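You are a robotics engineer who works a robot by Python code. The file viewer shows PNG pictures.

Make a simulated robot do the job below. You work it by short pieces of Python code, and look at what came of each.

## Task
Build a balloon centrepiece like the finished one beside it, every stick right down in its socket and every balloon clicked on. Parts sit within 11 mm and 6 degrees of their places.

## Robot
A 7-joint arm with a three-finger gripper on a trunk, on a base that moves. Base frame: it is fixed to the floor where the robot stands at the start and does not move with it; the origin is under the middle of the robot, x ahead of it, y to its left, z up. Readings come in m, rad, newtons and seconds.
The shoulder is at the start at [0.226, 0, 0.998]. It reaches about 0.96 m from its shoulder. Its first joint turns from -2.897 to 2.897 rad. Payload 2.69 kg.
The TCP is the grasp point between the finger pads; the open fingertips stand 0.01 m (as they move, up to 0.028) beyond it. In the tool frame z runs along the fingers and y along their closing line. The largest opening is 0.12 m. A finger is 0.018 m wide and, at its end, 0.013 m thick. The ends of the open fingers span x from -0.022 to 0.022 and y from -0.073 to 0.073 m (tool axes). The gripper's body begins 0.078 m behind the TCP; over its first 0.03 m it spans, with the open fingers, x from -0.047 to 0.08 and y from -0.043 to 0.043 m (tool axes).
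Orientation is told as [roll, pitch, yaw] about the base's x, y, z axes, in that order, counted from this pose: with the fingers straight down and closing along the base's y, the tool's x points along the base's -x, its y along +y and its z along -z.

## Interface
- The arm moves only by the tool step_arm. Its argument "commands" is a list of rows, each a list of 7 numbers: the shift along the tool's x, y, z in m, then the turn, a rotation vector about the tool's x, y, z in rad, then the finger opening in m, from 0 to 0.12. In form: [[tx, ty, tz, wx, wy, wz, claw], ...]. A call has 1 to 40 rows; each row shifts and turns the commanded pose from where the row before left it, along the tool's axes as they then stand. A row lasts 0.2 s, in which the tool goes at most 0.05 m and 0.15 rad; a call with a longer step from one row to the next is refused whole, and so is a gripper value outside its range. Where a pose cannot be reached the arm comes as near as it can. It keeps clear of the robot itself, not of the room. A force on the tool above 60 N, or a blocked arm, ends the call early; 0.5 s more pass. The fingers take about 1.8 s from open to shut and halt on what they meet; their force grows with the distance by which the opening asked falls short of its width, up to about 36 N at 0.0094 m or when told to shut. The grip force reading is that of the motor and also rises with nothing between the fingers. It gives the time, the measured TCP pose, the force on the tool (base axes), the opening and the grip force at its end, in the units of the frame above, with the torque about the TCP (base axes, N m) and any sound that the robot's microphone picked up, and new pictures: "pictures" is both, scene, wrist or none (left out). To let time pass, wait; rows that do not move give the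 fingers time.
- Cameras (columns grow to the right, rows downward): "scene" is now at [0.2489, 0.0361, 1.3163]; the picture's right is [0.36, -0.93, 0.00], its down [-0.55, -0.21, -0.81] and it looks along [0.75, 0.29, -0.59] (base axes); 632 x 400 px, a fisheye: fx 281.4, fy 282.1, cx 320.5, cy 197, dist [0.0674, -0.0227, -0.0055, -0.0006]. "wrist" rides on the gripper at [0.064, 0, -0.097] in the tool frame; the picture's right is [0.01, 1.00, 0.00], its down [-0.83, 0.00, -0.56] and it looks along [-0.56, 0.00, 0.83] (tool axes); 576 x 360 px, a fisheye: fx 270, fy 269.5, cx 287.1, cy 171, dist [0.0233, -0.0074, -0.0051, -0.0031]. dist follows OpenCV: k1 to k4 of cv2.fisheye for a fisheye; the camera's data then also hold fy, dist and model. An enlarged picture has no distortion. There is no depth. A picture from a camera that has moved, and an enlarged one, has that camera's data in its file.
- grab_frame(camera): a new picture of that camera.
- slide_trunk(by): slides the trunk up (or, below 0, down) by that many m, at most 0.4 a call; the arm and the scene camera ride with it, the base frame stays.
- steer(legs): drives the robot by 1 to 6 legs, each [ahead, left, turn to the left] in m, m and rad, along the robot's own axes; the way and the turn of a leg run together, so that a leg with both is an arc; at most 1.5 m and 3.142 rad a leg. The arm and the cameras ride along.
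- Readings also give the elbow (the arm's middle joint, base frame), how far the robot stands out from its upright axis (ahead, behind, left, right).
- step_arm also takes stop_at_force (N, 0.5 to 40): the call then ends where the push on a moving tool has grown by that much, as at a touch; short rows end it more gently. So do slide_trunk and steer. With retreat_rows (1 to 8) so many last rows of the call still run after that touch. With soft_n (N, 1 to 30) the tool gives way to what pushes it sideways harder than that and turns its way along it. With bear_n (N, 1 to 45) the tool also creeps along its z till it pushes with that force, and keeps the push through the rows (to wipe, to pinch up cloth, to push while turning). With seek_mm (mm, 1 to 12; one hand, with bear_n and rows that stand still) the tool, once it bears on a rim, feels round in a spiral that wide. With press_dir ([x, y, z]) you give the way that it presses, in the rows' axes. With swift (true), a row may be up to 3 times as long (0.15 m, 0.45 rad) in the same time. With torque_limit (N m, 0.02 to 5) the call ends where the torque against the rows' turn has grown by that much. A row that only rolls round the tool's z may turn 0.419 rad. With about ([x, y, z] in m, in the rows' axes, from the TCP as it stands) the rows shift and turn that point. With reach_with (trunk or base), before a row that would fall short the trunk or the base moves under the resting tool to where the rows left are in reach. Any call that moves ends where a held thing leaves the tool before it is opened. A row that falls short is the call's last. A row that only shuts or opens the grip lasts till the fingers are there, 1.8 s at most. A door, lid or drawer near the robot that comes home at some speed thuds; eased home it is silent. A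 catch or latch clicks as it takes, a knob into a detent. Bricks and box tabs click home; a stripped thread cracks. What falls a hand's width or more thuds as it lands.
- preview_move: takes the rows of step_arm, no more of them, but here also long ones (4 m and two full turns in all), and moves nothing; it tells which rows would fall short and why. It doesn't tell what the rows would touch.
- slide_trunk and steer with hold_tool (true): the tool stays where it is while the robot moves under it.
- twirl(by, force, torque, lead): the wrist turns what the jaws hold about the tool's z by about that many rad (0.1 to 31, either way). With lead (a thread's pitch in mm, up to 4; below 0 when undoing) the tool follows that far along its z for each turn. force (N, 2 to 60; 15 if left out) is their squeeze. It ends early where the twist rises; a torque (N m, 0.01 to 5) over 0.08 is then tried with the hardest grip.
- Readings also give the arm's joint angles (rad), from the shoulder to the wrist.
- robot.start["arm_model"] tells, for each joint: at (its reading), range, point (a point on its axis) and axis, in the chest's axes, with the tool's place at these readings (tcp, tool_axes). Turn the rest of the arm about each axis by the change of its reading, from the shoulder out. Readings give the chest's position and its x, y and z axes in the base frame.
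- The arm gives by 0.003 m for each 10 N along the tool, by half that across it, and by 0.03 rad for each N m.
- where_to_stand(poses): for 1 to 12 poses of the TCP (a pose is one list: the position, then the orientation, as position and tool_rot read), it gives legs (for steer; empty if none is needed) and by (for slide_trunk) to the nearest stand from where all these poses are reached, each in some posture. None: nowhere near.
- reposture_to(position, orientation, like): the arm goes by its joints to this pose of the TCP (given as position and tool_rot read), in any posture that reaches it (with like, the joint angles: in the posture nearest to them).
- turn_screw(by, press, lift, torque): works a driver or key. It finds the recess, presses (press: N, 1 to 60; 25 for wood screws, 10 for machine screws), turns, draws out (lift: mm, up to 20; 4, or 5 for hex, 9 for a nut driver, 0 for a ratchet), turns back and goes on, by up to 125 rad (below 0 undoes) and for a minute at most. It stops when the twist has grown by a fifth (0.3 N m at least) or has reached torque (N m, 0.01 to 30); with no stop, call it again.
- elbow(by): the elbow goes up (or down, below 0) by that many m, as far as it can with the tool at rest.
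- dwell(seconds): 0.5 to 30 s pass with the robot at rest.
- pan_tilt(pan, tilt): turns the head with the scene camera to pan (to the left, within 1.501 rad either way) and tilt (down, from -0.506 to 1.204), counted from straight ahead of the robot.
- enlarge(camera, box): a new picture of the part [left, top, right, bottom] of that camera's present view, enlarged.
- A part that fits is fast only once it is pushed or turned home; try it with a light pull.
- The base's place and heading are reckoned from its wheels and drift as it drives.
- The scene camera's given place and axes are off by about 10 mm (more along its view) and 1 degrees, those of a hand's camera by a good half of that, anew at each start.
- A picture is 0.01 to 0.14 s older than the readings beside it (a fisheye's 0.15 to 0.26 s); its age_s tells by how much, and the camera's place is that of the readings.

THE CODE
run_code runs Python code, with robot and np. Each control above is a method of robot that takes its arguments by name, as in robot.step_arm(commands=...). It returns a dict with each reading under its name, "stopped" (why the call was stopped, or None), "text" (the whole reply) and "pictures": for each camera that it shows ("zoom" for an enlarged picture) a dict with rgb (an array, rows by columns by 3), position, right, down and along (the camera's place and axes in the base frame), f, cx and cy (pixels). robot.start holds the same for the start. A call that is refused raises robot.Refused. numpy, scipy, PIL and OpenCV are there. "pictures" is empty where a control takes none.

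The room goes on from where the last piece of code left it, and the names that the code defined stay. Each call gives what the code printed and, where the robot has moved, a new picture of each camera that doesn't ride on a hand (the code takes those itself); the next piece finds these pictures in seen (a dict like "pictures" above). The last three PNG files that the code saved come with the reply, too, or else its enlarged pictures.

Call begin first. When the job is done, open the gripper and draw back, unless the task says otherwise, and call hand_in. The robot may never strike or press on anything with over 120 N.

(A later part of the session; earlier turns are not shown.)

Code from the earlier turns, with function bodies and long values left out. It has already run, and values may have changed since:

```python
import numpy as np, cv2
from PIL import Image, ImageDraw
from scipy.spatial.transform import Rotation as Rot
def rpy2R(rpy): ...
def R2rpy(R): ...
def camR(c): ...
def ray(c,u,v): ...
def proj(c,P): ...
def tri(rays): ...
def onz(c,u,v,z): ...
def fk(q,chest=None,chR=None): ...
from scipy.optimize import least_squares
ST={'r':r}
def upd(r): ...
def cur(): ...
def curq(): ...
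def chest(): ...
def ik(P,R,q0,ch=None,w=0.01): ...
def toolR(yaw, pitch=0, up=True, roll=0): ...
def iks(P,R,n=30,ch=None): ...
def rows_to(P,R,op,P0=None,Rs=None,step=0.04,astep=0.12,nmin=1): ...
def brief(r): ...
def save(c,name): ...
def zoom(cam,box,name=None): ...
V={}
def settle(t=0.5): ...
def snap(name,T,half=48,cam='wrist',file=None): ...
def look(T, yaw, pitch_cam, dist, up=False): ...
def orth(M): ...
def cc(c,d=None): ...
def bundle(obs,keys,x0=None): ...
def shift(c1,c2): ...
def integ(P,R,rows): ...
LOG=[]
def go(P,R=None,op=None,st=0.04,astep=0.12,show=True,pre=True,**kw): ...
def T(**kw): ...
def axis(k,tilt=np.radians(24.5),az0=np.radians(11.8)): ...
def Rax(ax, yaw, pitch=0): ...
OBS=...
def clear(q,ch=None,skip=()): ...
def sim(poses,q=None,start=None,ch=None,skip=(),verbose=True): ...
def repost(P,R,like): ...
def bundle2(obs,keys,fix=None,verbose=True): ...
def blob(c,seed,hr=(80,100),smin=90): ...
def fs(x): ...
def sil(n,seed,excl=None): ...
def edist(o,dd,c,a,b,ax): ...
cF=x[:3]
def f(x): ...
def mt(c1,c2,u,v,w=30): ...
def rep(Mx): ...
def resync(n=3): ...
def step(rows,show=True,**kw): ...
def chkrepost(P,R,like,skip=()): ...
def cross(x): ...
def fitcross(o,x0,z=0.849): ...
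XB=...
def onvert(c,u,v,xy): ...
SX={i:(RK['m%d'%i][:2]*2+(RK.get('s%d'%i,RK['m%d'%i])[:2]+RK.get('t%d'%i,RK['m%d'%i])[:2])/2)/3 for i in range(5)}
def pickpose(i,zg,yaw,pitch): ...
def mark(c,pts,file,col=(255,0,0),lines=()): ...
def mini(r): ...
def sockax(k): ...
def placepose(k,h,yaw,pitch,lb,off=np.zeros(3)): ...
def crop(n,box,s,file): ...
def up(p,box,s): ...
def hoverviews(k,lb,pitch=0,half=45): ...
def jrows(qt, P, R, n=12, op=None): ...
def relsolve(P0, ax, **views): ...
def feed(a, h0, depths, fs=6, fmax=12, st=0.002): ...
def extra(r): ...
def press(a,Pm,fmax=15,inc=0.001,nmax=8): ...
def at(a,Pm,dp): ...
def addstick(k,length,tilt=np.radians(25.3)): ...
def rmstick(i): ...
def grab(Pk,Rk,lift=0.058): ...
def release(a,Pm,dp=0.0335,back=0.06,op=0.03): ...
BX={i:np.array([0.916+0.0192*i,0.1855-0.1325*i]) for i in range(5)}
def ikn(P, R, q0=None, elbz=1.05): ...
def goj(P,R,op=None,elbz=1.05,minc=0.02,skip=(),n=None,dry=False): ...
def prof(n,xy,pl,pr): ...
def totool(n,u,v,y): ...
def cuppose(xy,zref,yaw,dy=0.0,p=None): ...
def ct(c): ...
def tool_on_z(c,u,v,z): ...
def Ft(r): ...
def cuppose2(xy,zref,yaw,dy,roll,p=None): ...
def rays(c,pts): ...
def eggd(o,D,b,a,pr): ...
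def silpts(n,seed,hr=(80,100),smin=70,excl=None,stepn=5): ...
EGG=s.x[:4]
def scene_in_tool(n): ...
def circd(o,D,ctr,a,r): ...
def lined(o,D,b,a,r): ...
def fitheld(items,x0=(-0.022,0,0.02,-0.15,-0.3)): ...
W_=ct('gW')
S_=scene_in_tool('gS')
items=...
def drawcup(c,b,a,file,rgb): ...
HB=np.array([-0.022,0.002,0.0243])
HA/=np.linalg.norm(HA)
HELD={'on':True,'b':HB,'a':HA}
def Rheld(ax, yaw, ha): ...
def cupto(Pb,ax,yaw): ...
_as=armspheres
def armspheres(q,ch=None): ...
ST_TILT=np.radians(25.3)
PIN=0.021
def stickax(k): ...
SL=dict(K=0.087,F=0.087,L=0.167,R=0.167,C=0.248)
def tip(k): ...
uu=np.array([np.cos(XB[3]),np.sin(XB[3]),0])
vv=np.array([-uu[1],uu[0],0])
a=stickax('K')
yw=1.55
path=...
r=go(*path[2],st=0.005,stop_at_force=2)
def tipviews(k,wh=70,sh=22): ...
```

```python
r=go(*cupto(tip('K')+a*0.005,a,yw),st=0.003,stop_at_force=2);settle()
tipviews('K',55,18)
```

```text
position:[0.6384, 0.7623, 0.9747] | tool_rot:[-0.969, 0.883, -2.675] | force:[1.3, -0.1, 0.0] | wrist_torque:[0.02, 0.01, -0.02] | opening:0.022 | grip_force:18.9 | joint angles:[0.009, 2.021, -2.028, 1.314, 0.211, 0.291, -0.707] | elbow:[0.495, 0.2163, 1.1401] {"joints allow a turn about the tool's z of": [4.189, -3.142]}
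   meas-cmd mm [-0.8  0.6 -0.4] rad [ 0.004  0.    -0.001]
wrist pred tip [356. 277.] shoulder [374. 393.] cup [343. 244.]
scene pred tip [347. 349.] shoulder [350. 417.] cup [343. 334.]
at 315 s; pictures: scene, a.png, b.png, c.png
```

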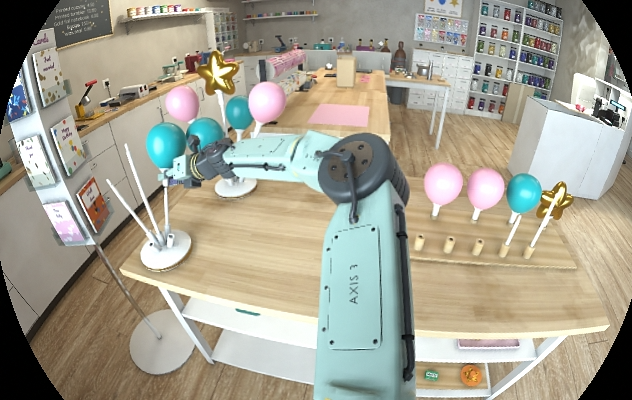

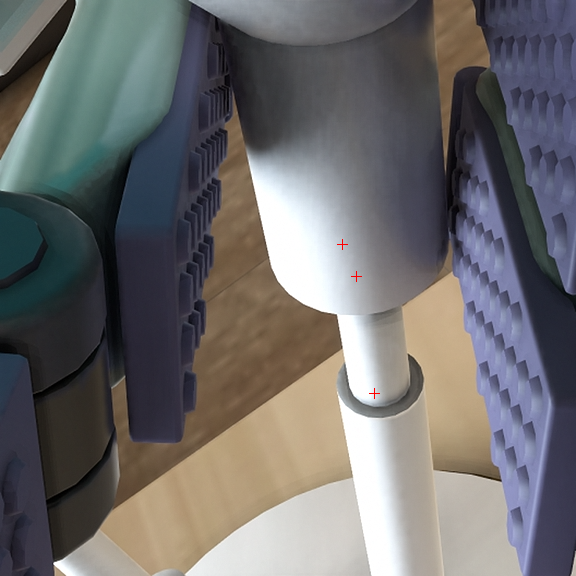

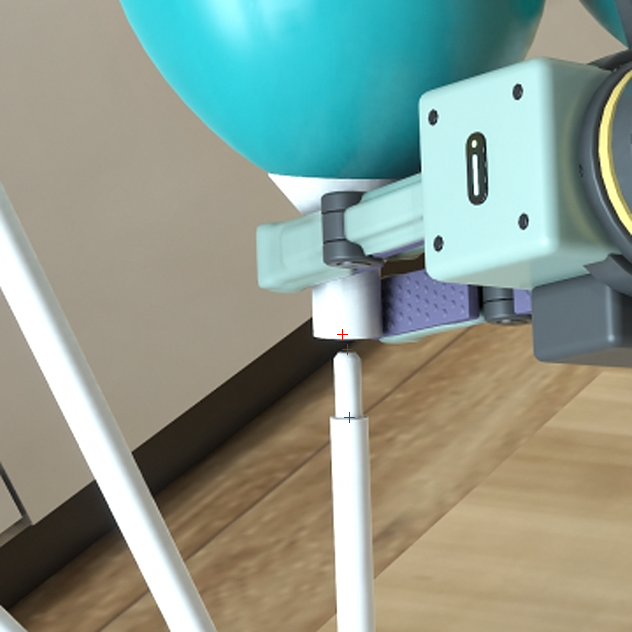

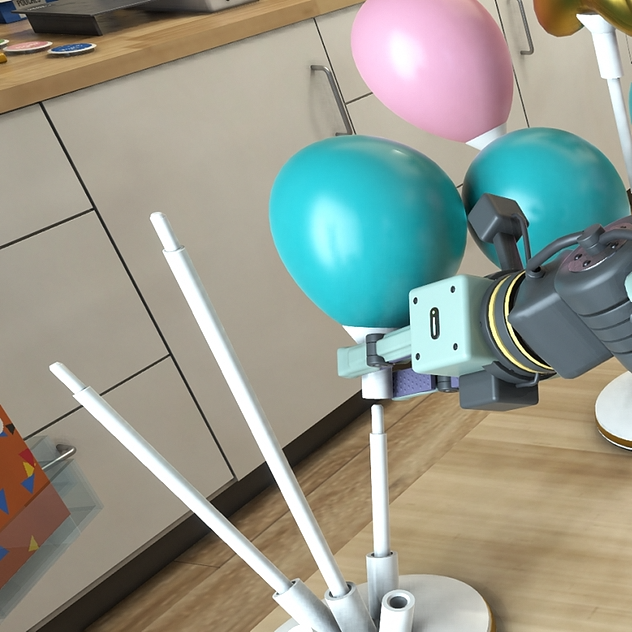

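```python
h_,lat=relsolve(tip('K')-a*PIN,a,hw=((358,245),(381,383)),hs=((347,337),(349,418)))
assert np.linalg.norm(lat)<0.003
go(ST['cmd'][0]-lat,show=False);Pm=ST['cmd'][0]-a*h_
dm=feed(a,h_,[-0.018,-0.013,-0.008,-0.004,-0.002],fs=4,fmax=6,st=0.001)
tipviews('K',70,22)
```

```text
height mm 25.1 lateral mm (base) [-0.3 -0.7  0.2] tool [-0.2 -0.2 -0.7] res [ 0.   0.  -0.1 -0.1]
aim -18.0 got -17.2  Fax -0.2 Flat(tool) [-0.  -0.2  0. ] T [ 0.03 -0.03  0.03]  
aim -13.0 got -10.3  Fax -0.0 Flat(tool) [0.1 0.1 0.2] T [0.01 0.01 0.01]  
aim -8.0 got -6.1  Fax 0.0 Flat(tool) [-0.   0.1 -0.1] T [-0.01  0.01  0.  ]  
aim -4.0 got -1.3  Fax 0.4 Flat(tool) [-0.1 -0.  -0.3] T [ 0.01  0.03 -0.02]  
aim -2.0 got -0.1  Fax -0.0 Flat(tool) [0.1 0.1 0.4] T [ 0.    0.01 -0.03]  
wrist pred tip [344. 275.] shoulder [361. 392.] cup [361. 375.]
scene pred tip [351. 350.] shoulder [353. 418.] cup [351. 414.]
at 324 s; pictures: scene, a.png, b.png, c.png
```

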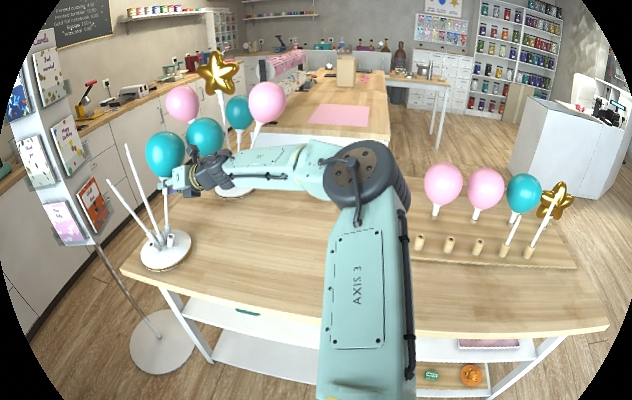

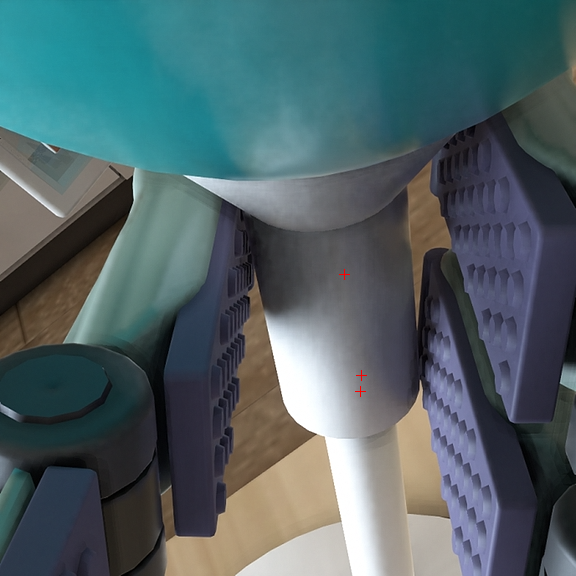

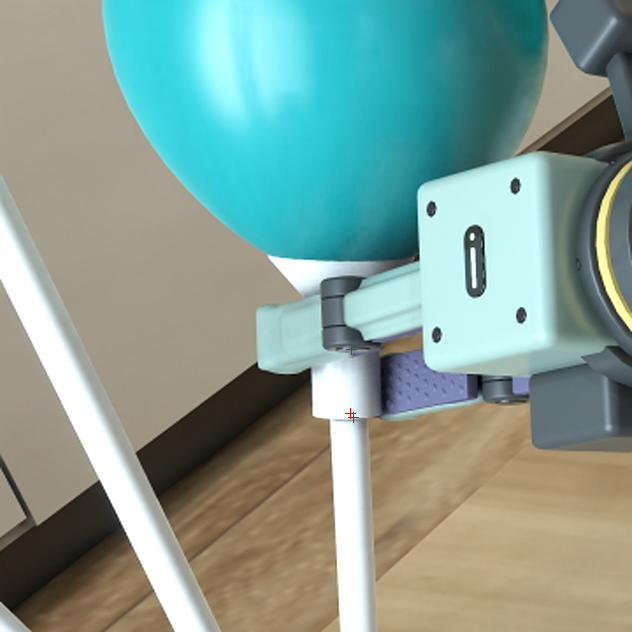

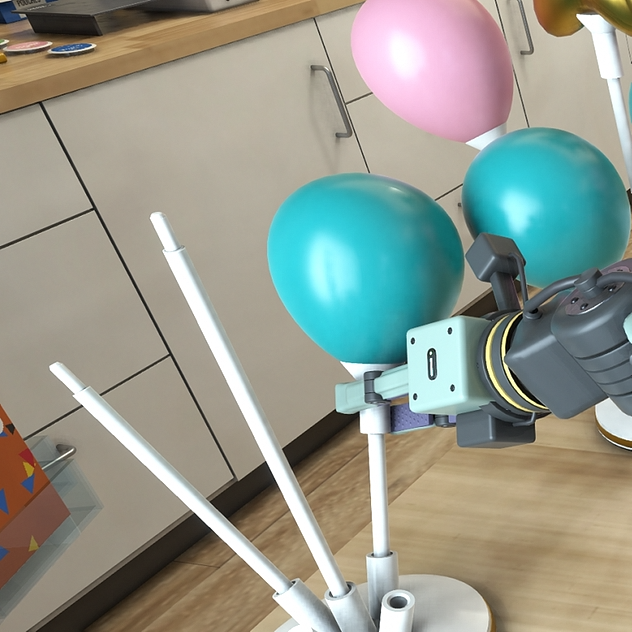

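```python
press(a,Pm,11,inc=0.001,nmax=10)
print(ST['r']['text'])
tipviews('K',70,22)
```

```text
cmd -1.0 got 2.5 Fax 0.6 Flat [ 0.1  1.1 -0.3]  {'heard': 'snap'} 
time: 325.3
position: [0.6275, 0.7615, 0.95]
tool_rot: [-0.962, 0.887, -2.673]
force: [1.8, 0.2, 0.6]
mean force: [1.23, -0.45, 0.12]
wrist_torque: [-0.01, -0.19, 0.0]
opening: 0.022
grip_force: 19.1
joint angles: [0.026, 1.984, -2.007, 1.374, 0.194, 0.229, -0.737]
elbow: [0.5025, 0.214, 1.1291]
trunk travel left (down, up): [-0.575, 0.038]
robot x, y, heading: [-0.0506, 0.1109, 0.14]
stands out: [0.805, 0.306, 0.585, 0.306]
chest position: [0.0747, 0.1282, 0.9973]
chest axes: [[0.9903, 0.1389, -0.0001], [-0.1389, 0.9903, 0.0001], [0.0001, 0.0, 1.0]]
head pan, tilt: [0.201, 0.599]
wrist pred tip [349. 275.] shoulder [365. 392.] cup [364. 389.]
scene pred tip [351. 350.] shoulder [353. 418.] cup [349. 422.]
at 325 s; pictures: scene, a.png, b.png, c.png
```

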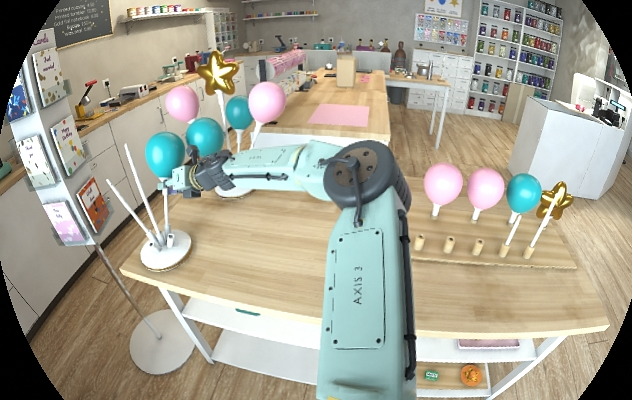

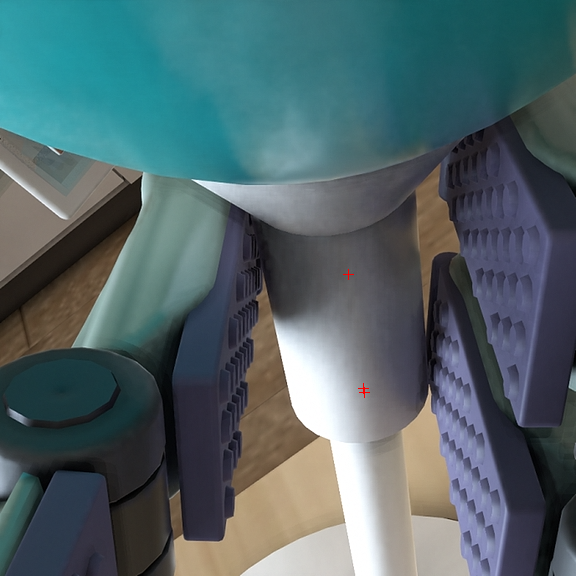

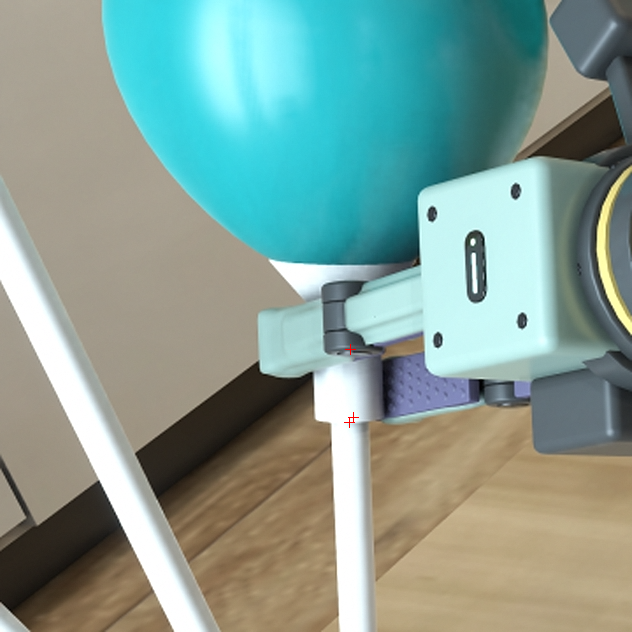

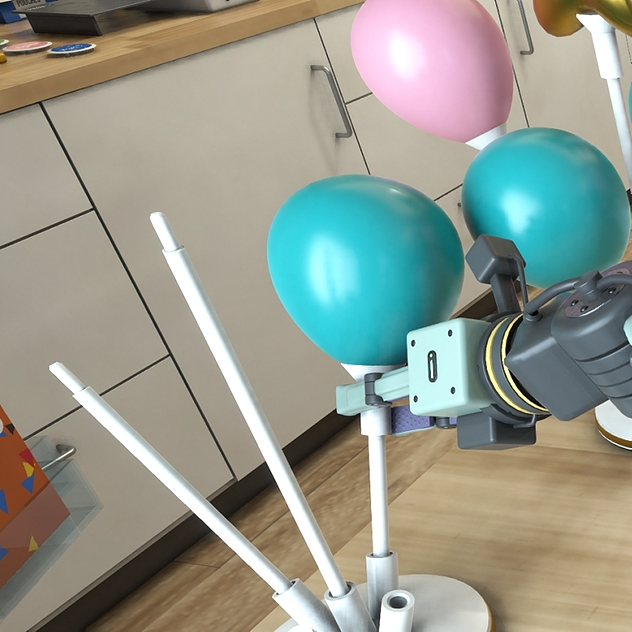

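```python
press(a,Pm,6,inc=0.001,nmax=6)
dp=(Pm-ST['cmd'][0])@a
at(a,Pm,-0.007)
snap('hs',tip('K')-a*0.05,24,cam='scene',file='a.png')
at(a,Pm,dp)
snap('hs',tip('K')-a*0.05,24,cam='scene',file='b.png')
```

```text
cmd 0.0 got 2.5 Fax 0.8 Flat [0.2 1.4 0. ]   
cmd 1.0 got 2.2 Fax 2.9 Flat [0.2 1.3 0. ]   
cmd 2.0 got 2.2 Fax 5.1 Flat [0.2 1.2 0.1]   
cmd 3.0 got 2.3 Fax 7.0 Flat [ 0.1  0.8 -0. ]   
cmd -7.0 got -4.4 Fax -0.1  
cmd 3.0 got 1.3 Fax 5.9
at 333 s; pictures: scene, a.png, b.png
```

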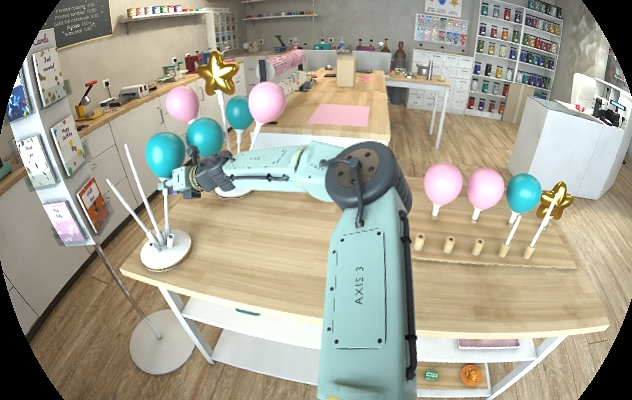

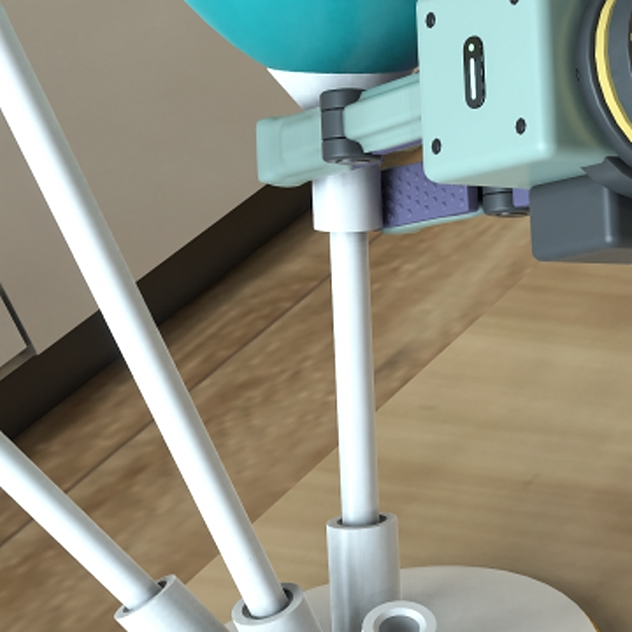

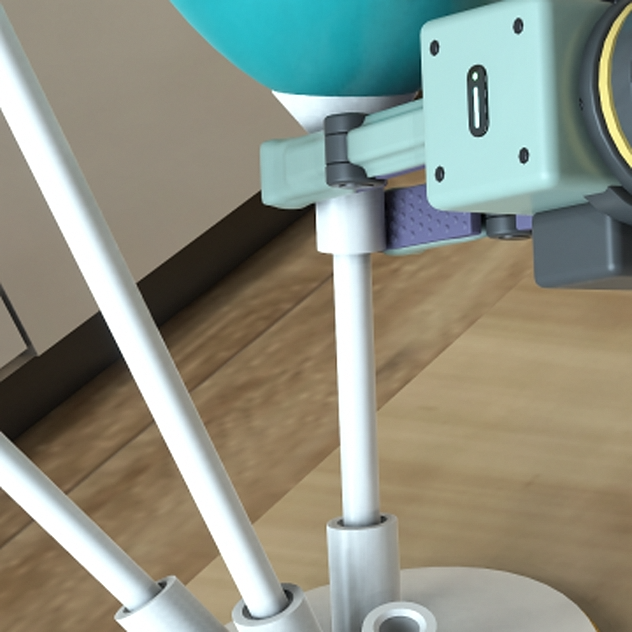

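```python
def letgo(a,Pm,dp,back=0.09):
    at(a,Pm,dp)
    r=step([[0,0,0,0,0,0,0.04]],show=False);mini(r)
    P,R=ST['cmd'];z=R[:,2]-a*(R[:,2]@a);z/=np.linalg.norm(z)
    r=go(P-0.03*z-0.002*a,st=0.005,show=False,stop_at_force=3);mini(r)
    r=go(P-back*z-0.002*a,st=0.02,show=False);mini(r)
    HELD['on']=False
letgo(a,Pm,0.0005)
def addballoon(k):
    OBS['B'+k]=(cross(XB)[k]+stickax(k)*(SL[k]+0.118),0.056);OBS['B'+k+'n']=(cross(XB)[k]+stickax(k)*(SL[k]+0.07),0.03)
addballoon('K')
goj([0.62,0.52,1.02],toolR(1.6,0.1))
settle();snap('t',[0.66,0.76,0.97],130,file='a.png')
snap('ts',[0.62,0.76,0.97],75,cam='scene',file='b.png')
```

```text
cmd 0.5 got 1.1 Fax 3.5  
ok F [0.41, 0.24, 0.69] T [-0.02, -0.01, 0.01] P [0.6246, 0.7617, 0.9499] op 0.0399 grip 0.0 {}
ok F [0.4, -1.0, 0.8] T [0.0, 0.0, 0.0] P [0.6225, 0.7327, 0.9549] op 0.0399 grip 0.1 {}
ok F [0.3, 0.0, 0.6] T [-0.01, 0.01, -0.01] P [0.6139, 0.6733, 0.9621] op 0.0399 grip 0.2 {}
goj [ 0.79  1.73 -1.56  1.89 -0.01  0.36 -1.43] err 0.0000 elbow [ 0.48 -0.04  1.05] (0.071, 'fing-BK') 7 every row is in reach
   now [0.787, 1.702, -1.548, 1.902, -0.112, 0.351, -1.351] [0.4823, -0.0478, 1.045] None
at 340 s; pictures: scene, a.png, b.png
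```

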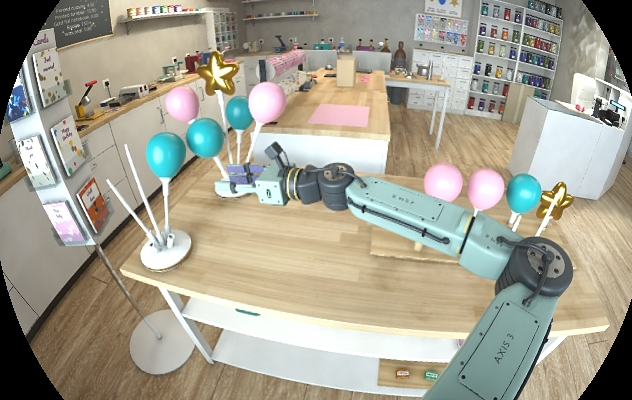

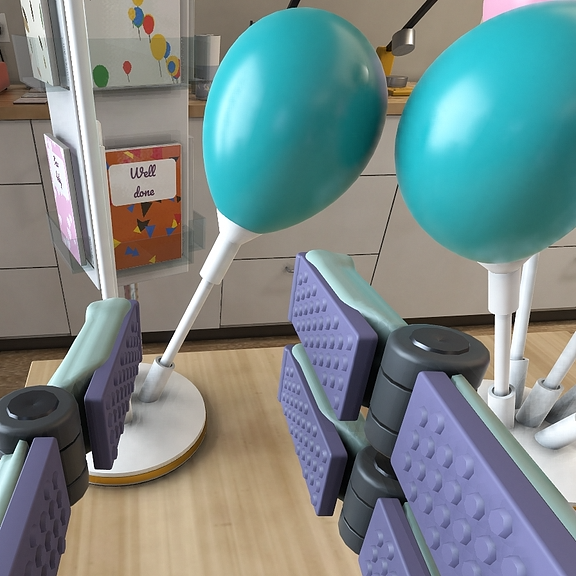

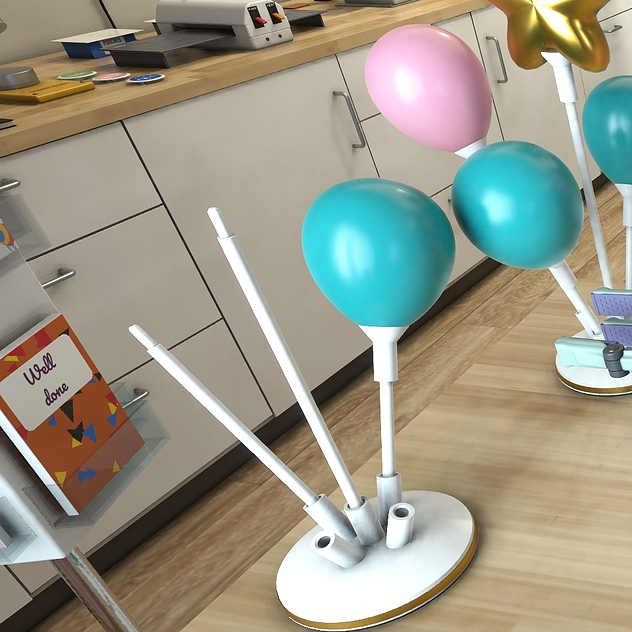

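```python
Pk,Rk=pickpose(3,0.88,0.55,0.2);Ppre=Pk-0.06*Rk[:,2]
back=[(np.array([0.68,0.36,1.04]),toolR(1.45,0.2)),(np.array([0.71,0.08,1.04]),toolR(1.05,0.2)),(Ppre+[-0.03,0,0.1],Rk),(Ppre,Rk),(Pk,Rk)]
sim(back)
for P,R in back[:-1]: r=go(P,R,op=0.035,show=False);print(r['joint angles'],r['elbow'],r['stopped'])
print([ (l[0]*1000).round(1) for l in LOG[-7:]],np.mean([l[1] for l in LOG[-7:]],0))
resync(7);settle()
c=snap('t',Pk,110)
mark(c,[[*SX[3],0.83],[*SX[3],0.88],[*SX[3],0.906]],'a.png')
```

```text
q [ 1.11  1.81 -1.52  1.86 -0.09  0.59 -1.29] elb [ 0.4  -0.13  1.08] clear (0.205, 'body-table') err 0.0000 jump 0.07
q [ 1.61  1.78 -1.5   1.79 -0.1   0.75 -1.32] elb [ 0.24 -0.2   1.07] clear (0.177, 'fing-bal1') err 0.0000 jump 0.08
q [ 1.76  1.7  -1.6   1.46 -0.15  0.73 -1.37] elb [ 0.19 -0.22  1.04] clear (0.087, 'fing-stk4_13') err 0.0000 jump 0.07
q [ 1.67  1.53 -1.67  1.36 -0.2   0.71 -1.5 ] elb [ 0.22 -0.22  0.98] clear (0.055, 'fing-stk3_7') err 0.0000 jump 0.06
q [ 1.54  1.51 -1.67  1.29 -0.21  0.65 -1.5 ] elb [ 0.27 -0.21  0.97] clear (-0.004, 'fing-stk3_6') err 0.0000 jump 0.07
[1.121, 1.817, -1.525, 1.868, -0.072, 0.581, -1.318] [0.3988, -0.1287, 1.087] None
[1.616, 1.782, -1.511, 1.796, -0.084, 0.752, -1.337] [0.244, -0.2041, 1.0747] None
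[1.765, 1.691, -1.607, 1.464, -0.145, 0.733, -1.386] [0.1902, -0.2151, 1.0433] None
[1.677, 1.532, -1.681, 1.37, -0.185, 0.712, -1.52] [0.2164, -0.2164, 0.9816] None
[array([-1.4,  1.8,  0.8]), array([-2.3,  1.3, -0.5]), array([-2.7, -0.3, -1.6]), array([-1.7,  1.2, -1. ]), array([-3.4,  1. , -1.4]), array([-1.3,  1.1, -0.6]), array([-2.7,  1.3, -0. ])] [ 0.0011 -0.0014 -0.    ]
at 347 s; pictures: scene, a.png
```

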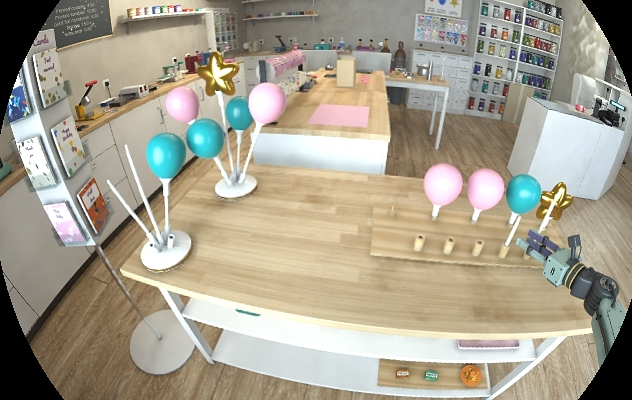

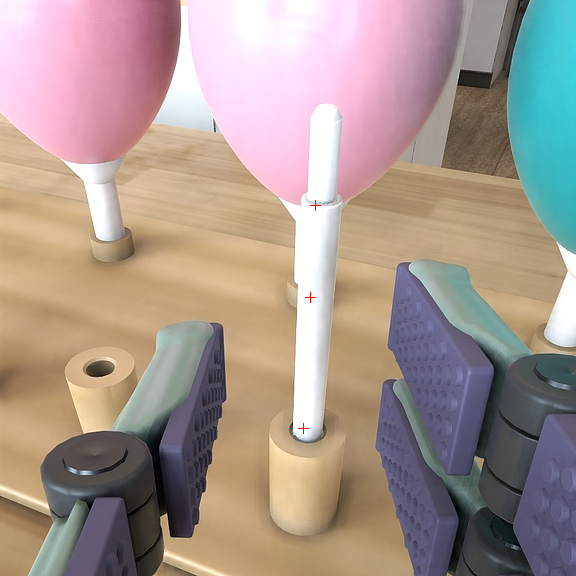

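```python
Pk=Pk+0.0008*Rk[:,1]
grab(Pk,Rk);rmstick(3)
LB=0.88-0.788;PIT=0.2;yw=1.8
Pq,Rq=placepose('F',0.035,yw,PIT,LB)
f2=[(Pk+[-0.08,0.01,0.14],Rk),(np.array([0.70,0.12,1.04]),toolR(1.1,0.2)),(np.array([0.62,0.44,1.03]),toolR(1.6,0.2)),(Pq-0.1*Rq[:,2],Rq),(Pq,Rq),placepose('F',0.012,yw,PIT,LB)]
sim(f2+[placepose('F',-0.035,yw,PIT,LB)])
```

```text
ok F [-0.7, 0.1, 0.1] T [-0.02, 0.01, 0.0] P [0.8154, -0.1603, 0.8816] op 0.0347 grip 0.1 {}
ok F [0.68, -0.61, 0.23] T [-0.02, -0.05, -0.01] P [0.8156, -0.1604, 0.8817] op 0.009 grip 35.6 {}
ok F [-0.4, 0.7, 0.0] T [0.0, 0.04, -0.01] P [0.8151, -0.1597, 0.94] op 0.009 grip 36.3 {}
q [ 1.78  1.77 -1.59  1.59 -0.12  0.63 -1.32] elb [ 0.18 -0.21  1.07] clear (0.056, 'fing-stk4_12') err 0.0000 jump 0.11
q [ 1.58  1.79 -1.5   1.86 -0.09  0.7  -1.32] elb [ 0.25 -0.2   1.08] clear (0.128, 'fing-stk4_14') err 0.0000 jump 0.06
q [ 0.98  1.81 -1.53  1.94 -0.08  0.52 -1.31] elb [ 0.43 -0.1   1.09] clear (0.195, 'fing-stk0_2') err 0.0000 jump 0.09
q [ 0.49  1.86 -1.64  2.09 -0.28  0.01 -1.5 ] elb [0.51 0.06 1.1 ] clear (0.126, 'fing-myC_9') err 0.0000 jump 0.09
q [ 0.19  1.85 -1.74  1.88 -0.27 -0.07 -1.5 ] elb [0.52 0.16 1.09] clear (0.061, 'fing-myC_8') err 0.0000 jump 0.10
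q [ 0.19  1.79 -1.75  1.86 -0.3  -0.06 -1.53] elb [0.53 0.16 1.07] clear (0.053, 'fing-myC_7') err 0.0000 jump 0.06
q [ 0.18  1.66 -1.77  1.79 -0.37 -0.02 -1.59] elb [0.53 0.16 1.02] clear (0.032, 'fing-sockF') err 0.0000 jump 0.06
at 354 s; pictures: scene
```

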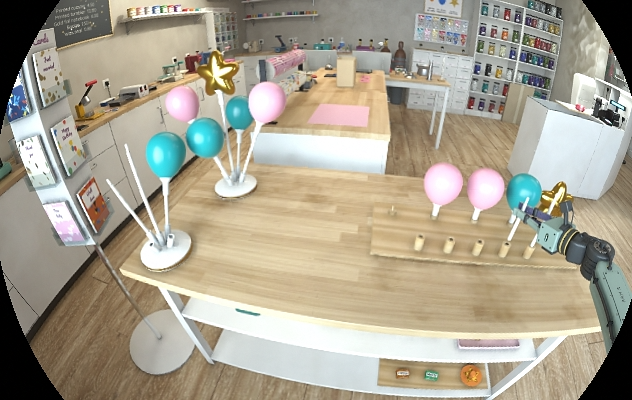

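```python
yw=1.45
Pq,Rq=placepose('F',0.035,yw,PIT,LB)
for P,R in f2[:3]: r=go(P,R,show=False)
goj(Pq-0.08*Rq[:,2]+[0,0,0.02],Rq)
sim([(Pq,Rq),placepose('F',-0.035,yw,PIT,LB)])
r=go(Pq,Rq,st=0.02,show=False);mini(r)
go(*placepose('F',0.012,yw,PIT,LB),st=0.01,stop_at_force=3);settle()
hoverviews('F',LB,PIT)
```

```text
goj [ 0.35  1.73 -1.64  2.31 -0.02 -0.72 -1.8 ] err 0.0000 elbow [0.53 0.1  1.05] (0.124, 'fing-myC_10') 15 every row is in reach
   now [0.335, 1.871, -1.716, 2.314, -0.138, -0.737, -1.566] [0.5185, 0.1122, 1.1047] None
q [ 0.13  1.8  -1.78  2.06 -0.17 -0.7  -1.58] elb [0.52 0.18 1.07] clear (0.073, 'fing-myC_8') err 0.0000 jump 0.09
q [ 0.13  1.63 -1.85  1.97 -0.35 -0.64 -1.57] elb [0.53 0.18 1.01] clear (0.031, 'fing-sockF') err 0.0000 jump 0.09
ok F [0.1, 0.2, -0.3] T [-0.04, -0.01, 0.0] P [0.446, 0.7369, 0.9605] op 0.009 grip 35.3 {}
position:[0.4558, 0.7393, 0.9391] | tool_rot:[1.432, 1.172, -0.327] | force:[0.0, -0.1, 0.1] | wrist_torque:[0.0, 0.01, 0.01] | opening:0.009 | grip_force:36.1 | joint angles:[0.122, 1.738, -1.808, 2.039, -0.23, -0.686, -1.574] | elbow:[0.5298, 0.1839, 1.0514] {"joints allow a turn about the tool's z of": [6.283, -1.92]}
   meas-cmd mm [ 0.6 -0.1 -2.2] rad [ 0.001  0.006 -0.   ]
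wrist pred {'C': array([620., 252.]), 'K': array([824., 242.]), 'L': array([487.,  19.]), 'F': array([347., 289.]), 'R': array([771., 585.])} foot [344. 254.]
scene pred {'C': array([465., 218.]), 'K': array([556., 137.]), 'L': array([347., 211.]), 'F': array([372., 323.]), 'R': array([592., 240.])} foot [349. 313.]
at 367 s; pictures: scene, a.png, b.png
```

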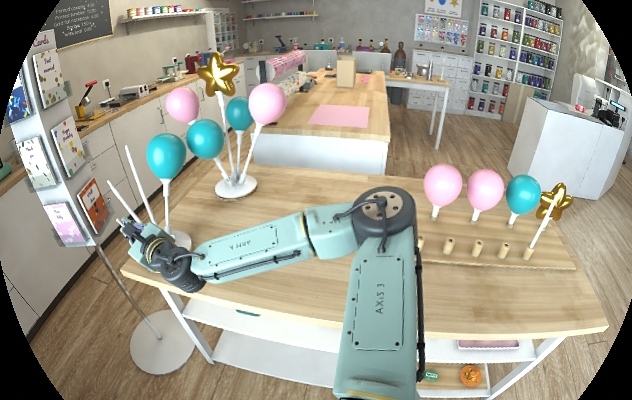

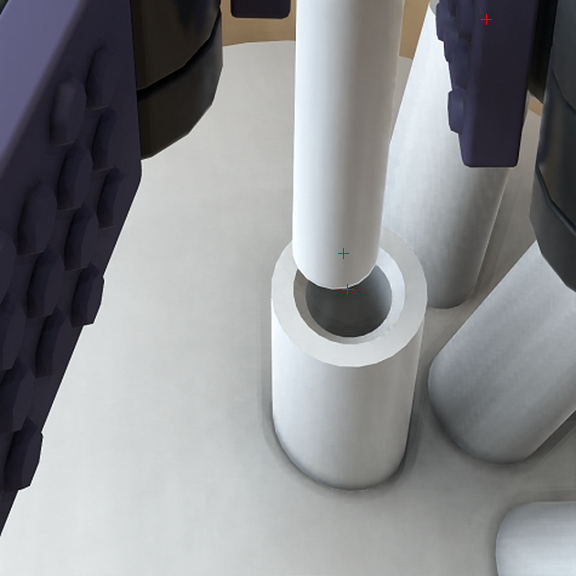

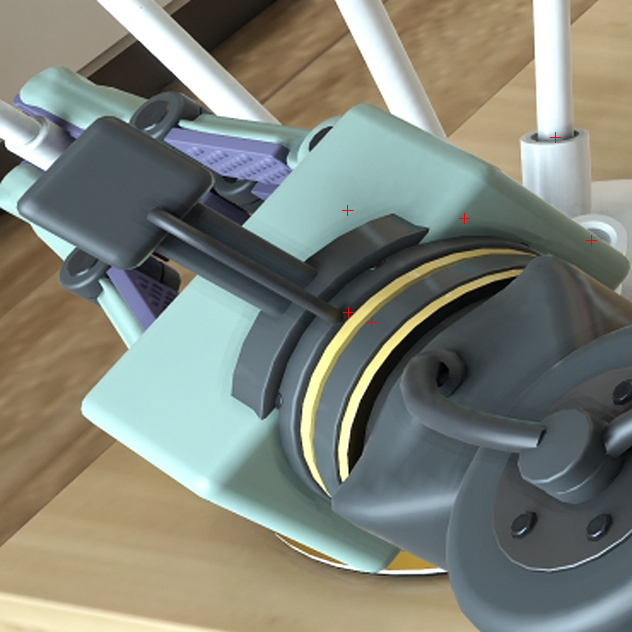

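```python
def relsolve1(P0,ax,n,pf,pm,h):
    c=cc(n);o,dd=ray(c,*pm);Q=o+dd*np.linalg.norm(P0-o)
    o,df=ray(c,*pf);X=o+df*((Q+ax*h-o)@ax)/(df@ax);lat=X-Q-ax*h
    print('lateral tool mm',(ST['cmd'][1].T@lat*1000).round(1));return h,lat
a=sockax('F')
h_,lat=relsolve1(cross(XB)['F'],a,'hw',(336,251),(349,297),0.0108)
assert np.linalg.norm(lat)<0.003
go(ST['cmd'][0]-lat,show=False);Pm=ST['cmd'][0]-a*h_
dm=feed(a,h_,[0.005,0.015,0.028,0.040])
if dm>0.028: press(a,Pm,10,inc=0.002,nmax=4)
```

```text
lateral tool mm [ 0.1 -1.8  0.5]
aim 5.0 got 5.6  Fax -0.1 Flat(tool) [ 0.2 -0.6  0.7] T [0.02 0.04 0.09]  
aim 15.0 got 15.6  Fax 0.4 Flat(tool) [ 0.4 -1.3  2.2] T [0.01 0.21 0.08]  
aim 28.0 got 27.7  Fax 0.9 Flat(tool) [ 0.5 -1.3  2.3] T [0.04 0.14 0.1 ]  
aim 40.0 got 34.1 STOP Fax 0.8 Flat(tool) [ 0.4 -0.6  1.8] T [0.05 0.12 0.09]  
cmd 36.1 got 34.2 Fax 4.4 Flat [ 0.4 -1.6  1.8]   
cmd 38.1 got 34.2 Fax 8.5 Flat [ 0.2 -0.6  0.8]   
cmd 40.1 got 34.3 Fax 12.9 Flat [ 0.1 -0.8  0.4]
at 379 s; pictures: scene
```

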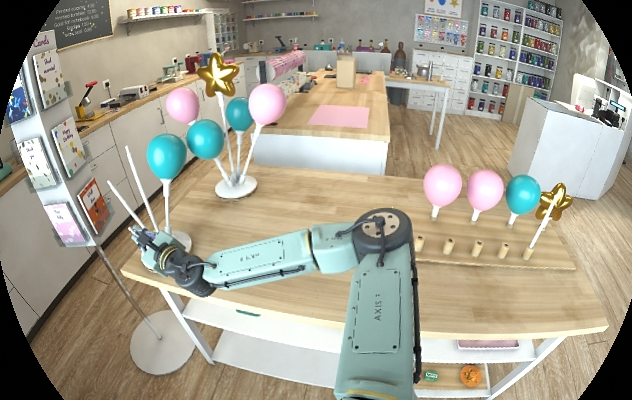

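```python
release(a,Pm,dp=0.035);addstick('F',0.087)
P,R=ST['cmd'];go(P+[0,-0.01,0.05],show=False)
goj([0.62,0.44,1.03],toolR(1.6,0.2))
PIT=0.45
Pk,Rk=pickpose(4,0.92,0.35,PIT);Ppre=Pk-0.06*Rk[:,2]
back=[(np.array([0.70,0.08,1.04]),toolR(1.0,0.3)),(Ppre+[-0.03,0,0.06],Rk),(Ppre,Rk),(Pk,Rk)]
sim(back)
for P,R in back[:-1]: r=go(P,R,op=0.035,show=False);print(r['joint angles'],r['elbow'],r['stopped'])
print([ (l[0]*1000).round(1) for l in LOG[-7:]],np.mean([l[1] for l in LOG[-7:]],0))
resync(7);settle()
c=snap('t',Pk,110)
mark(c,[[*SX[4],0.83],[*SX[4],0.92],[*SX[4],0.987]],'a.png')
```

```text
cmd 35.0 got 34.2 Fax 4.3  
ok F [-0.29, 0.25, -0.08] T [-0.02, -0.02, 0.0] P [0.4745, 0.7425, 0.9006] op 0.0297 grip 0.0 {}
ok F [0.8, -1.5, -0.5] T [0.0, -0.01, 0.03] P [0.4627, 0.6839, 0.9046] op 0.0297 grip 0.1 {}
goj [ 0.98  1.8  -1.53  1.94 -0.11  0.52 -1.3 ] err 0.0000 elbow [ 0.43 -0.1   1.08] (0.062, 'fing-myF_7') 14 every row is in reach
   now [0.981, 1.813, -1.538, 1.939, -0.07, 0.525, -1.325] [0.4311, -0.0919, 1.0883] None
q [ 1.66  1.9  -1.53  1.85 -0.09  0.7  -1.28] elb [ 0.23 -0.19  1.12] clear (0.188, 'fing-bal1') err 0.0000 jump 0.10
q [ 1.69  1.96 -1.78  1.3  -0.16  0.73 -1.16] elb [ 0.21 -0.19  1.13] clear (0.077, 'fing-stk4_14') err 0.0000 jump 0.09
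q [ 1.61  1.85 -1.83  1.25 -0.19  0.68 -1.22] elb [ 0.24 -0.2   1.09] clear (0.047, 'fing-stk4_11') err 0.0000 jump 0.05
q [ 1.47  1.8  -1.86  1.14 -0.21  0.64 -1.21] elb [ 0.29 -0.19  1.07] clear (-0.007, 'fing-stk4_9') err 0.0000 jump 0.07
[1.651, 1.88, -1.525, 1.847, -0.108, 0.707, -1.269] [0.2296, -0.1967, 1.1104] None
[1.686, 1.955, -1.782, 1.3, -0.171, 0.73, -1.152] [0.2153, -0.1939, 1.1316] None
[1.607, 1.847, -1.819, 1.248, -0.222, 0.675, -1.194] [0.2436, -0.202, 1.089] None
[array([-0.8,  0.6,  0.4]), array([-0.8,  0.7,  1.2]), array([0.4, 0.2, 1.3]), array([ 0.7,  0. , -2. ]), array([ 1.3,  0.4, -0.9]), array([ 0.8, -0.6, -0.7]), array([-0.8,  1.7, -0.4])] [0.0003 0.0034 0.0014]
at 393 s; pictures: scene, a.png
```

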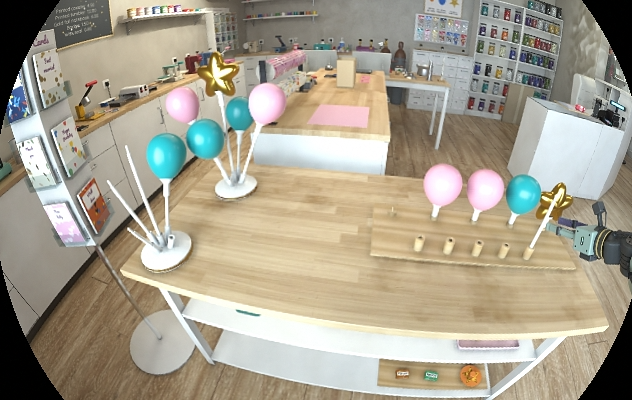

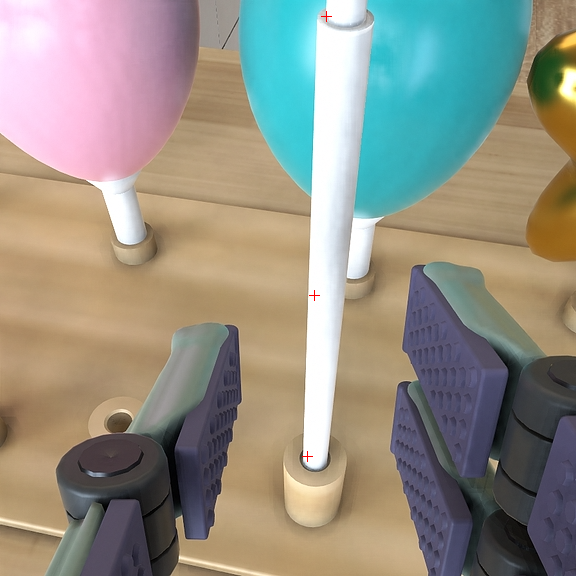

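```python
y=tool_on_z('t',326.5,295,0.068);print(y)
P0,_=ST['cmd'];Pk2=Pk+((P0-Pk)@Rk[:,1]+y[1]-0.0006)*Rk[:,1];print(Pk2-Pk)
grab(Pk2,Rk);rmstick(4)
LB=0.92-0.788;yw=1.8
Pq,Rq=placepose('R',0.035,yw,PIT,LB)
f2=[(Pk+[-0.08,0.02,0.14],Rk),(np.array([0.70,0.12,1.07]),toolR(1.1,0.3)),(np.array([0.63,0.42,1.05]),toolR(1.6,0.15)),(Pq-0.06*Rq[:,2]+[0,0,0.02],Rq),(Pq,Rq),placepose('R',0.012,yw,PIT,LB)]
sim(f2+[placepose('R',-0.035,yw,PIT,LB)])
```

```text
[0.0019 0.003  0.068 ]
[ 0.0007 -0.0019  0.    ]
ok F [0.1, -0.7, 0.1] T [0.0, -0.01, 0.03] P [0.8281, -0.2424, 0.923] op 0.0347 grip 0.0 {}
ok F [0.12, -0.29, 0.36] T [0.0, -0.06, 0.02] P [0.8283, -0.2423, 0.923] op 0.0093 grip 36.1 {}
ok F [-0.4, 0.2, 0.7] T [0.01, 0.01, 0.0] P [0.8277, -0.2416, 0.9809] op 0.0093 grip 36.0 {}
q [ 1.72  2.06 -1.72  1.39 -0.17  0.7  -1.05] elb [ 0.21 -0.18  1.16] clear (0.131, 'fing-bal3') err 0.0000 jump 0.11
q [ 1.58  1.91 -1.47  1.81 -0.1   0.76 -1.23] elb [ 0.25 -0.19  1.12] clear (0.197, 'fing-bal1') err 0.0000 jump 0.07
q [ 1.02  1.77 -1.49  1.91 -0.08  0.58 -1.31] elb [ 0.43 -0.11  1.07] clear (0.215, 'fing-bal1') err 0.0000 jump 0.09
q [ 0.6   1.59 -1.52  1.81 -0.12  0.45 -1.44] elb [0.51 0.01 1.01] clear (0.152, 'fing-BK') err 0.0000 jump 0.09
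q [ 0.46  1.56 -1.55  1.74 -0.14  0.37 -1.46] elb [0.53 0.06 1.  ] clear (0.107, 'fing-BK') err 0.0000 jump 0.07
q [ 0.43  1.52 -1.57  1.73 -0.16  0.36 -1.49] elb [0.53 0.07 0.98] clear (0.098, 'fing-myC_9') err 0.0000 jump 0.04
q [ 0.38  1.43 -1.6   1.68 -0.19  0.35 -1.55] elb [0.53 0.09 0.95] clear (0.075, 'fing-sockR') err 0.0000 jump 0.04
at 400 s; pictures: scene
```

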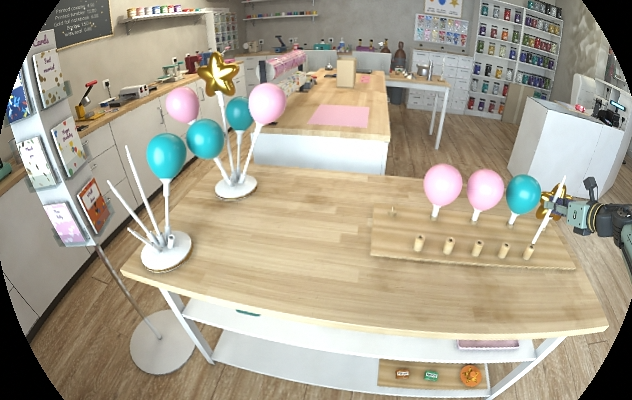

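```python
for P,R in f2[:-2]: r=go(P,R,show=False);print(r['joint angles'],r['elbow'],r['stopped'])
r=go(*f2[-2],st=0.02,show=False);mini(r)
go(*f2[-1],st=0.01,stop_at_force=3);settle()
hoverviews('R',LB,PIT)
```

```text
[1.733, 1.972, -1.609, 1.398, -0.377, 0.712, -0.915] [0.2012, -0.1883, 1.141] None
[1.564, 1.803, -1.393, 1.82, -0.295, 0.773, -1.072] [0.2561, -0.1983, 1.0905] None
[1.009, 1.672, -1.428, 1.918, -0.288, 0.588, -1.15] [0.431, -0.1102, 1.0396] None
[0.593, 1.534, -1.457, 1.805, -0.321, 0.461, -1.265] [0.5111, 0.016, 0.9819] None
ok F [-0.2, 0.5, 0.0] T [0.01, 0.03, -0.06] P [0.5613, 0.6462, 0.9969] op 0.0093 grip 35.6 {}
position:[0.5601, 0.6541, 0.976] | tool_rot:[0.706, 1.53, -0.65] | force:[0.7, 1.1, -0.2] | wrist_torque:[0.03, 0.02, 0.05] | opening:0.0093 | grip_force:36.4 | joint angles:[0.431, 1.471, -1.508, 1.733, -0.379, 0.368, -1.297] | elbow:[0.5261, 0.0714, 0.9552] {"joints allow a turn about the tool's z of": [5.411, -2.269]}
   meas-cmd mm [ 0.7 -0.5 -1.5] rad [-0.003 -0.007 -0.005]
wrist pred {'C': array([351.,  79.]), 'K': array([597., 105.]), 'L': array([357., -61.]), 'F': array([105.,  78.]), 'R': array([341., 288.])} foot [352. 280.]
scene pred {'C': array([231., 306.]), 'K': array([326., 223.]), 'L': array([109., 299.]), 'F': array([134., 413.]), 'R': array([362., 329.])} foot [374. 305.]
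at 410 s; pictures: scene, a.png, b.png
```

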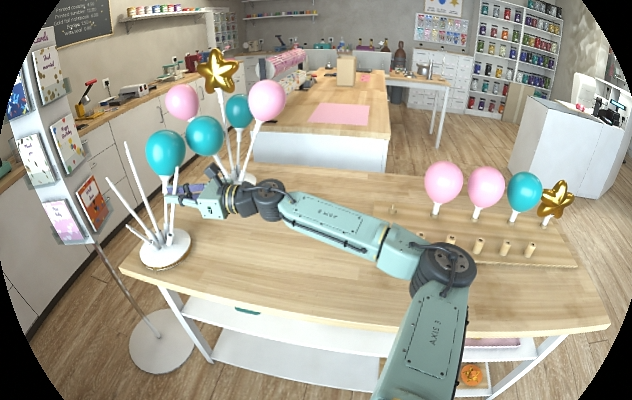

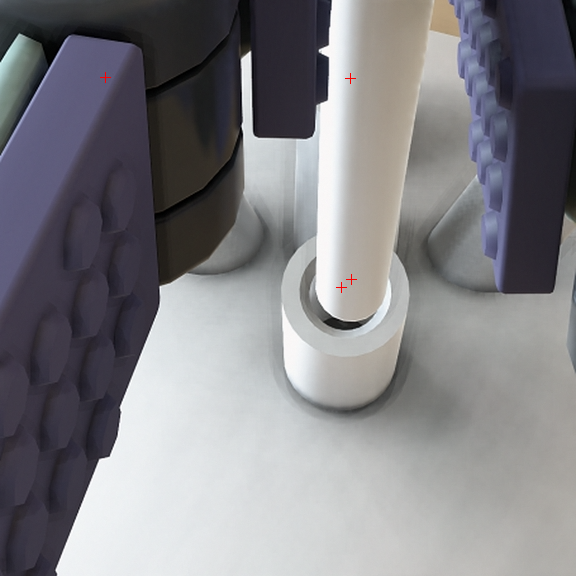

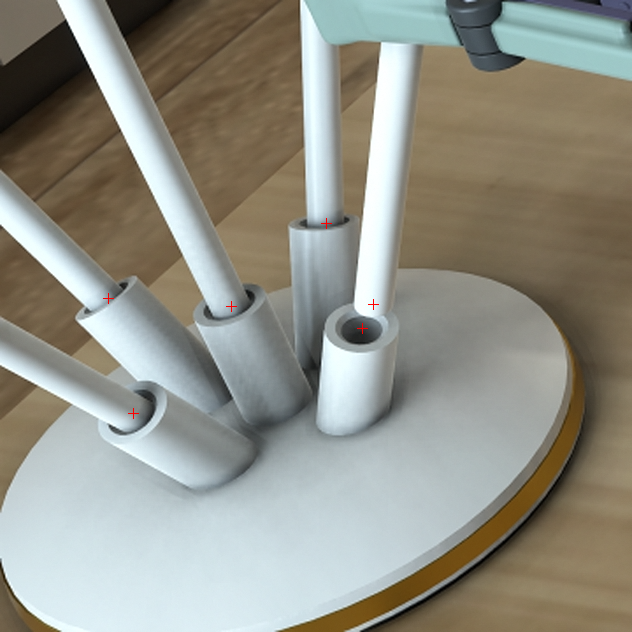

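```python
a=sockax('R')
h_,lat=relsolve(cross(XB)['R'],a,hw=((352,285),(345,294)),hs=((374,305),(361,328)))
assert np.linalg.norm(lat)<0.003
go(ST['cmd'][0]-lat,show=False);Pm=ST['cmd'][0]-a*h_
dm=feed(a,h_,[0.005,0.015,0.028,0.040])
if dm>0.028: press(a,Pm,10,inc=0.002,nmax=4)
```

```text
height mm 11.5 lateral mm (base) [ 1.1 -1.6 -0.8] tool [-0.9  0.7 -1.8] res [ 0.1  1.2 -2.1 -1.3]
aim 5.0 got 7.2  Fax -0.7 Flat(tool) [0.4 0.8 0.8] T [-0.04  0.1  -0.1 ]  
aim 15.0 got 16.9  Fax -0.3 Flat(tool) [0.1 1.1 0.1] T [-0.04  0.01 -0.09]  
aim 28.0 got 31.5  Fax -0.0 Flat(tool) [0.4 1.8 0.8] T [-0.09  0.1  -0.15]  
aim 40.0 got 35.0 STOP Fax 1.0 Flat(tool) [0.2 0.6 0.4] T [-0.12  0.13 -0.11]  
cmd 37.1 got 35.1 Fax 5.1 Flat [0.3 1.4 0.6]   
cmd 39.1 got 35.1 Fax 9.2 Flat [0.  1.3 0. ]   
cmd 41.1 got 35.2 Fax 12.0 Flat [-0.2  0.7 -0.5]
at 422 s; pictures: scene
```

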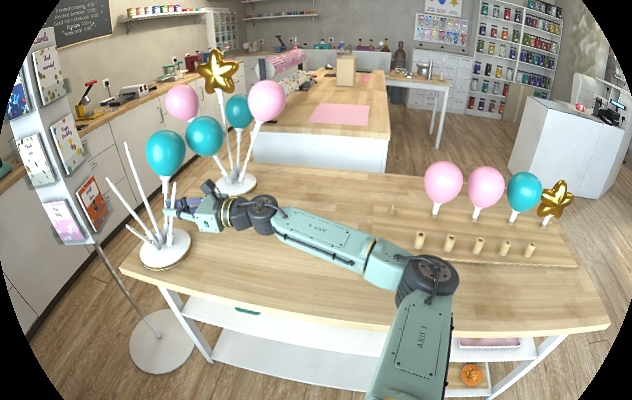

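```python
release(a,Pm,dp=0.036,back=0.11);addstick('R',0.167)
BX[1]=BX[0]+np.array([0.0192,-0.1325])
YB=-0.68
Pk,Rk=cuppose(BX[1],0.817,YB);hz=np.array([np.cos(YB),np.sin(YB),0])
goj([0.68,0.40,1.0],toolR(1.0,0.25))
goj([0.80,0.22,0.97],toolR(-0.1,0.25))
sim([(Pk-0.09*hz+[0,0,0.06],Rk),(Pk-0.06*hz+[0,0,0.01],Rk),(Pk,Rk)])
```

```text
cmd 36.0 got 34.3 Fax 2.8  
ok F [0.55, -0.4, 0.99] T [-0.01, -0.01, 0.01] P [0.5546, 0.6748, 0.9354] op 0.0301 grip 0.1 {}
ok F [0.0, 0.4, -0.4] T [-0.01, 0.0, 0.0] P [0.578, 0.5669, 0.9392] op 0.0301 grip 0.0 {}
goj [ 1.08  2.01 -1.62  2.18  0.13 -0.17 -1.31] err 0.0000 elbow [ 0.39 -0.1   1.15] (0.075, 'upper-table') 8 every row is in reach
   now [1.08, 2.08, -1.662, 2.187, -0.213, -0.18, -0.929] [0.3853, -0.091, 1.1697] None
goj [ 0.96  1.69 -1.55  2.12  0.36 -1.39 -1.57] err 0.0000 elbow [ 0.44 -0.09  1.04] (0.148, 'fing-stk0_2') 15 every row is in reach
   now [0.96, 1.857, -1.649, 2.122, 0.415, -1.325, -1.414] [0.4353, -0.0846, 1.0979] None
q [ 0.74  1.7  -1.8   1.72  0.44 -1.68 -1.28] elb [ 0.49 -0.03  1.04] clear (0.039, 'fing-bal1') err 0.0000 jump 0.11
q [ 0.73  1.63 -1.88  1.61  0.37 -1.59 -1.24] elb [ 0.49 -0.03  1.01] clear (0.02, 'fing-stk0_2') err 0.0000 jump 0.06
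q [ 0.71  1.6  -1.89  1.42  0.35 -1.43 -1.29] elb [ 0.49 -0.02  1.  ] clear (-0.001, 'fing-bal1') err 0.0000 jump 0.10
at 432 s; pictures: scene
```

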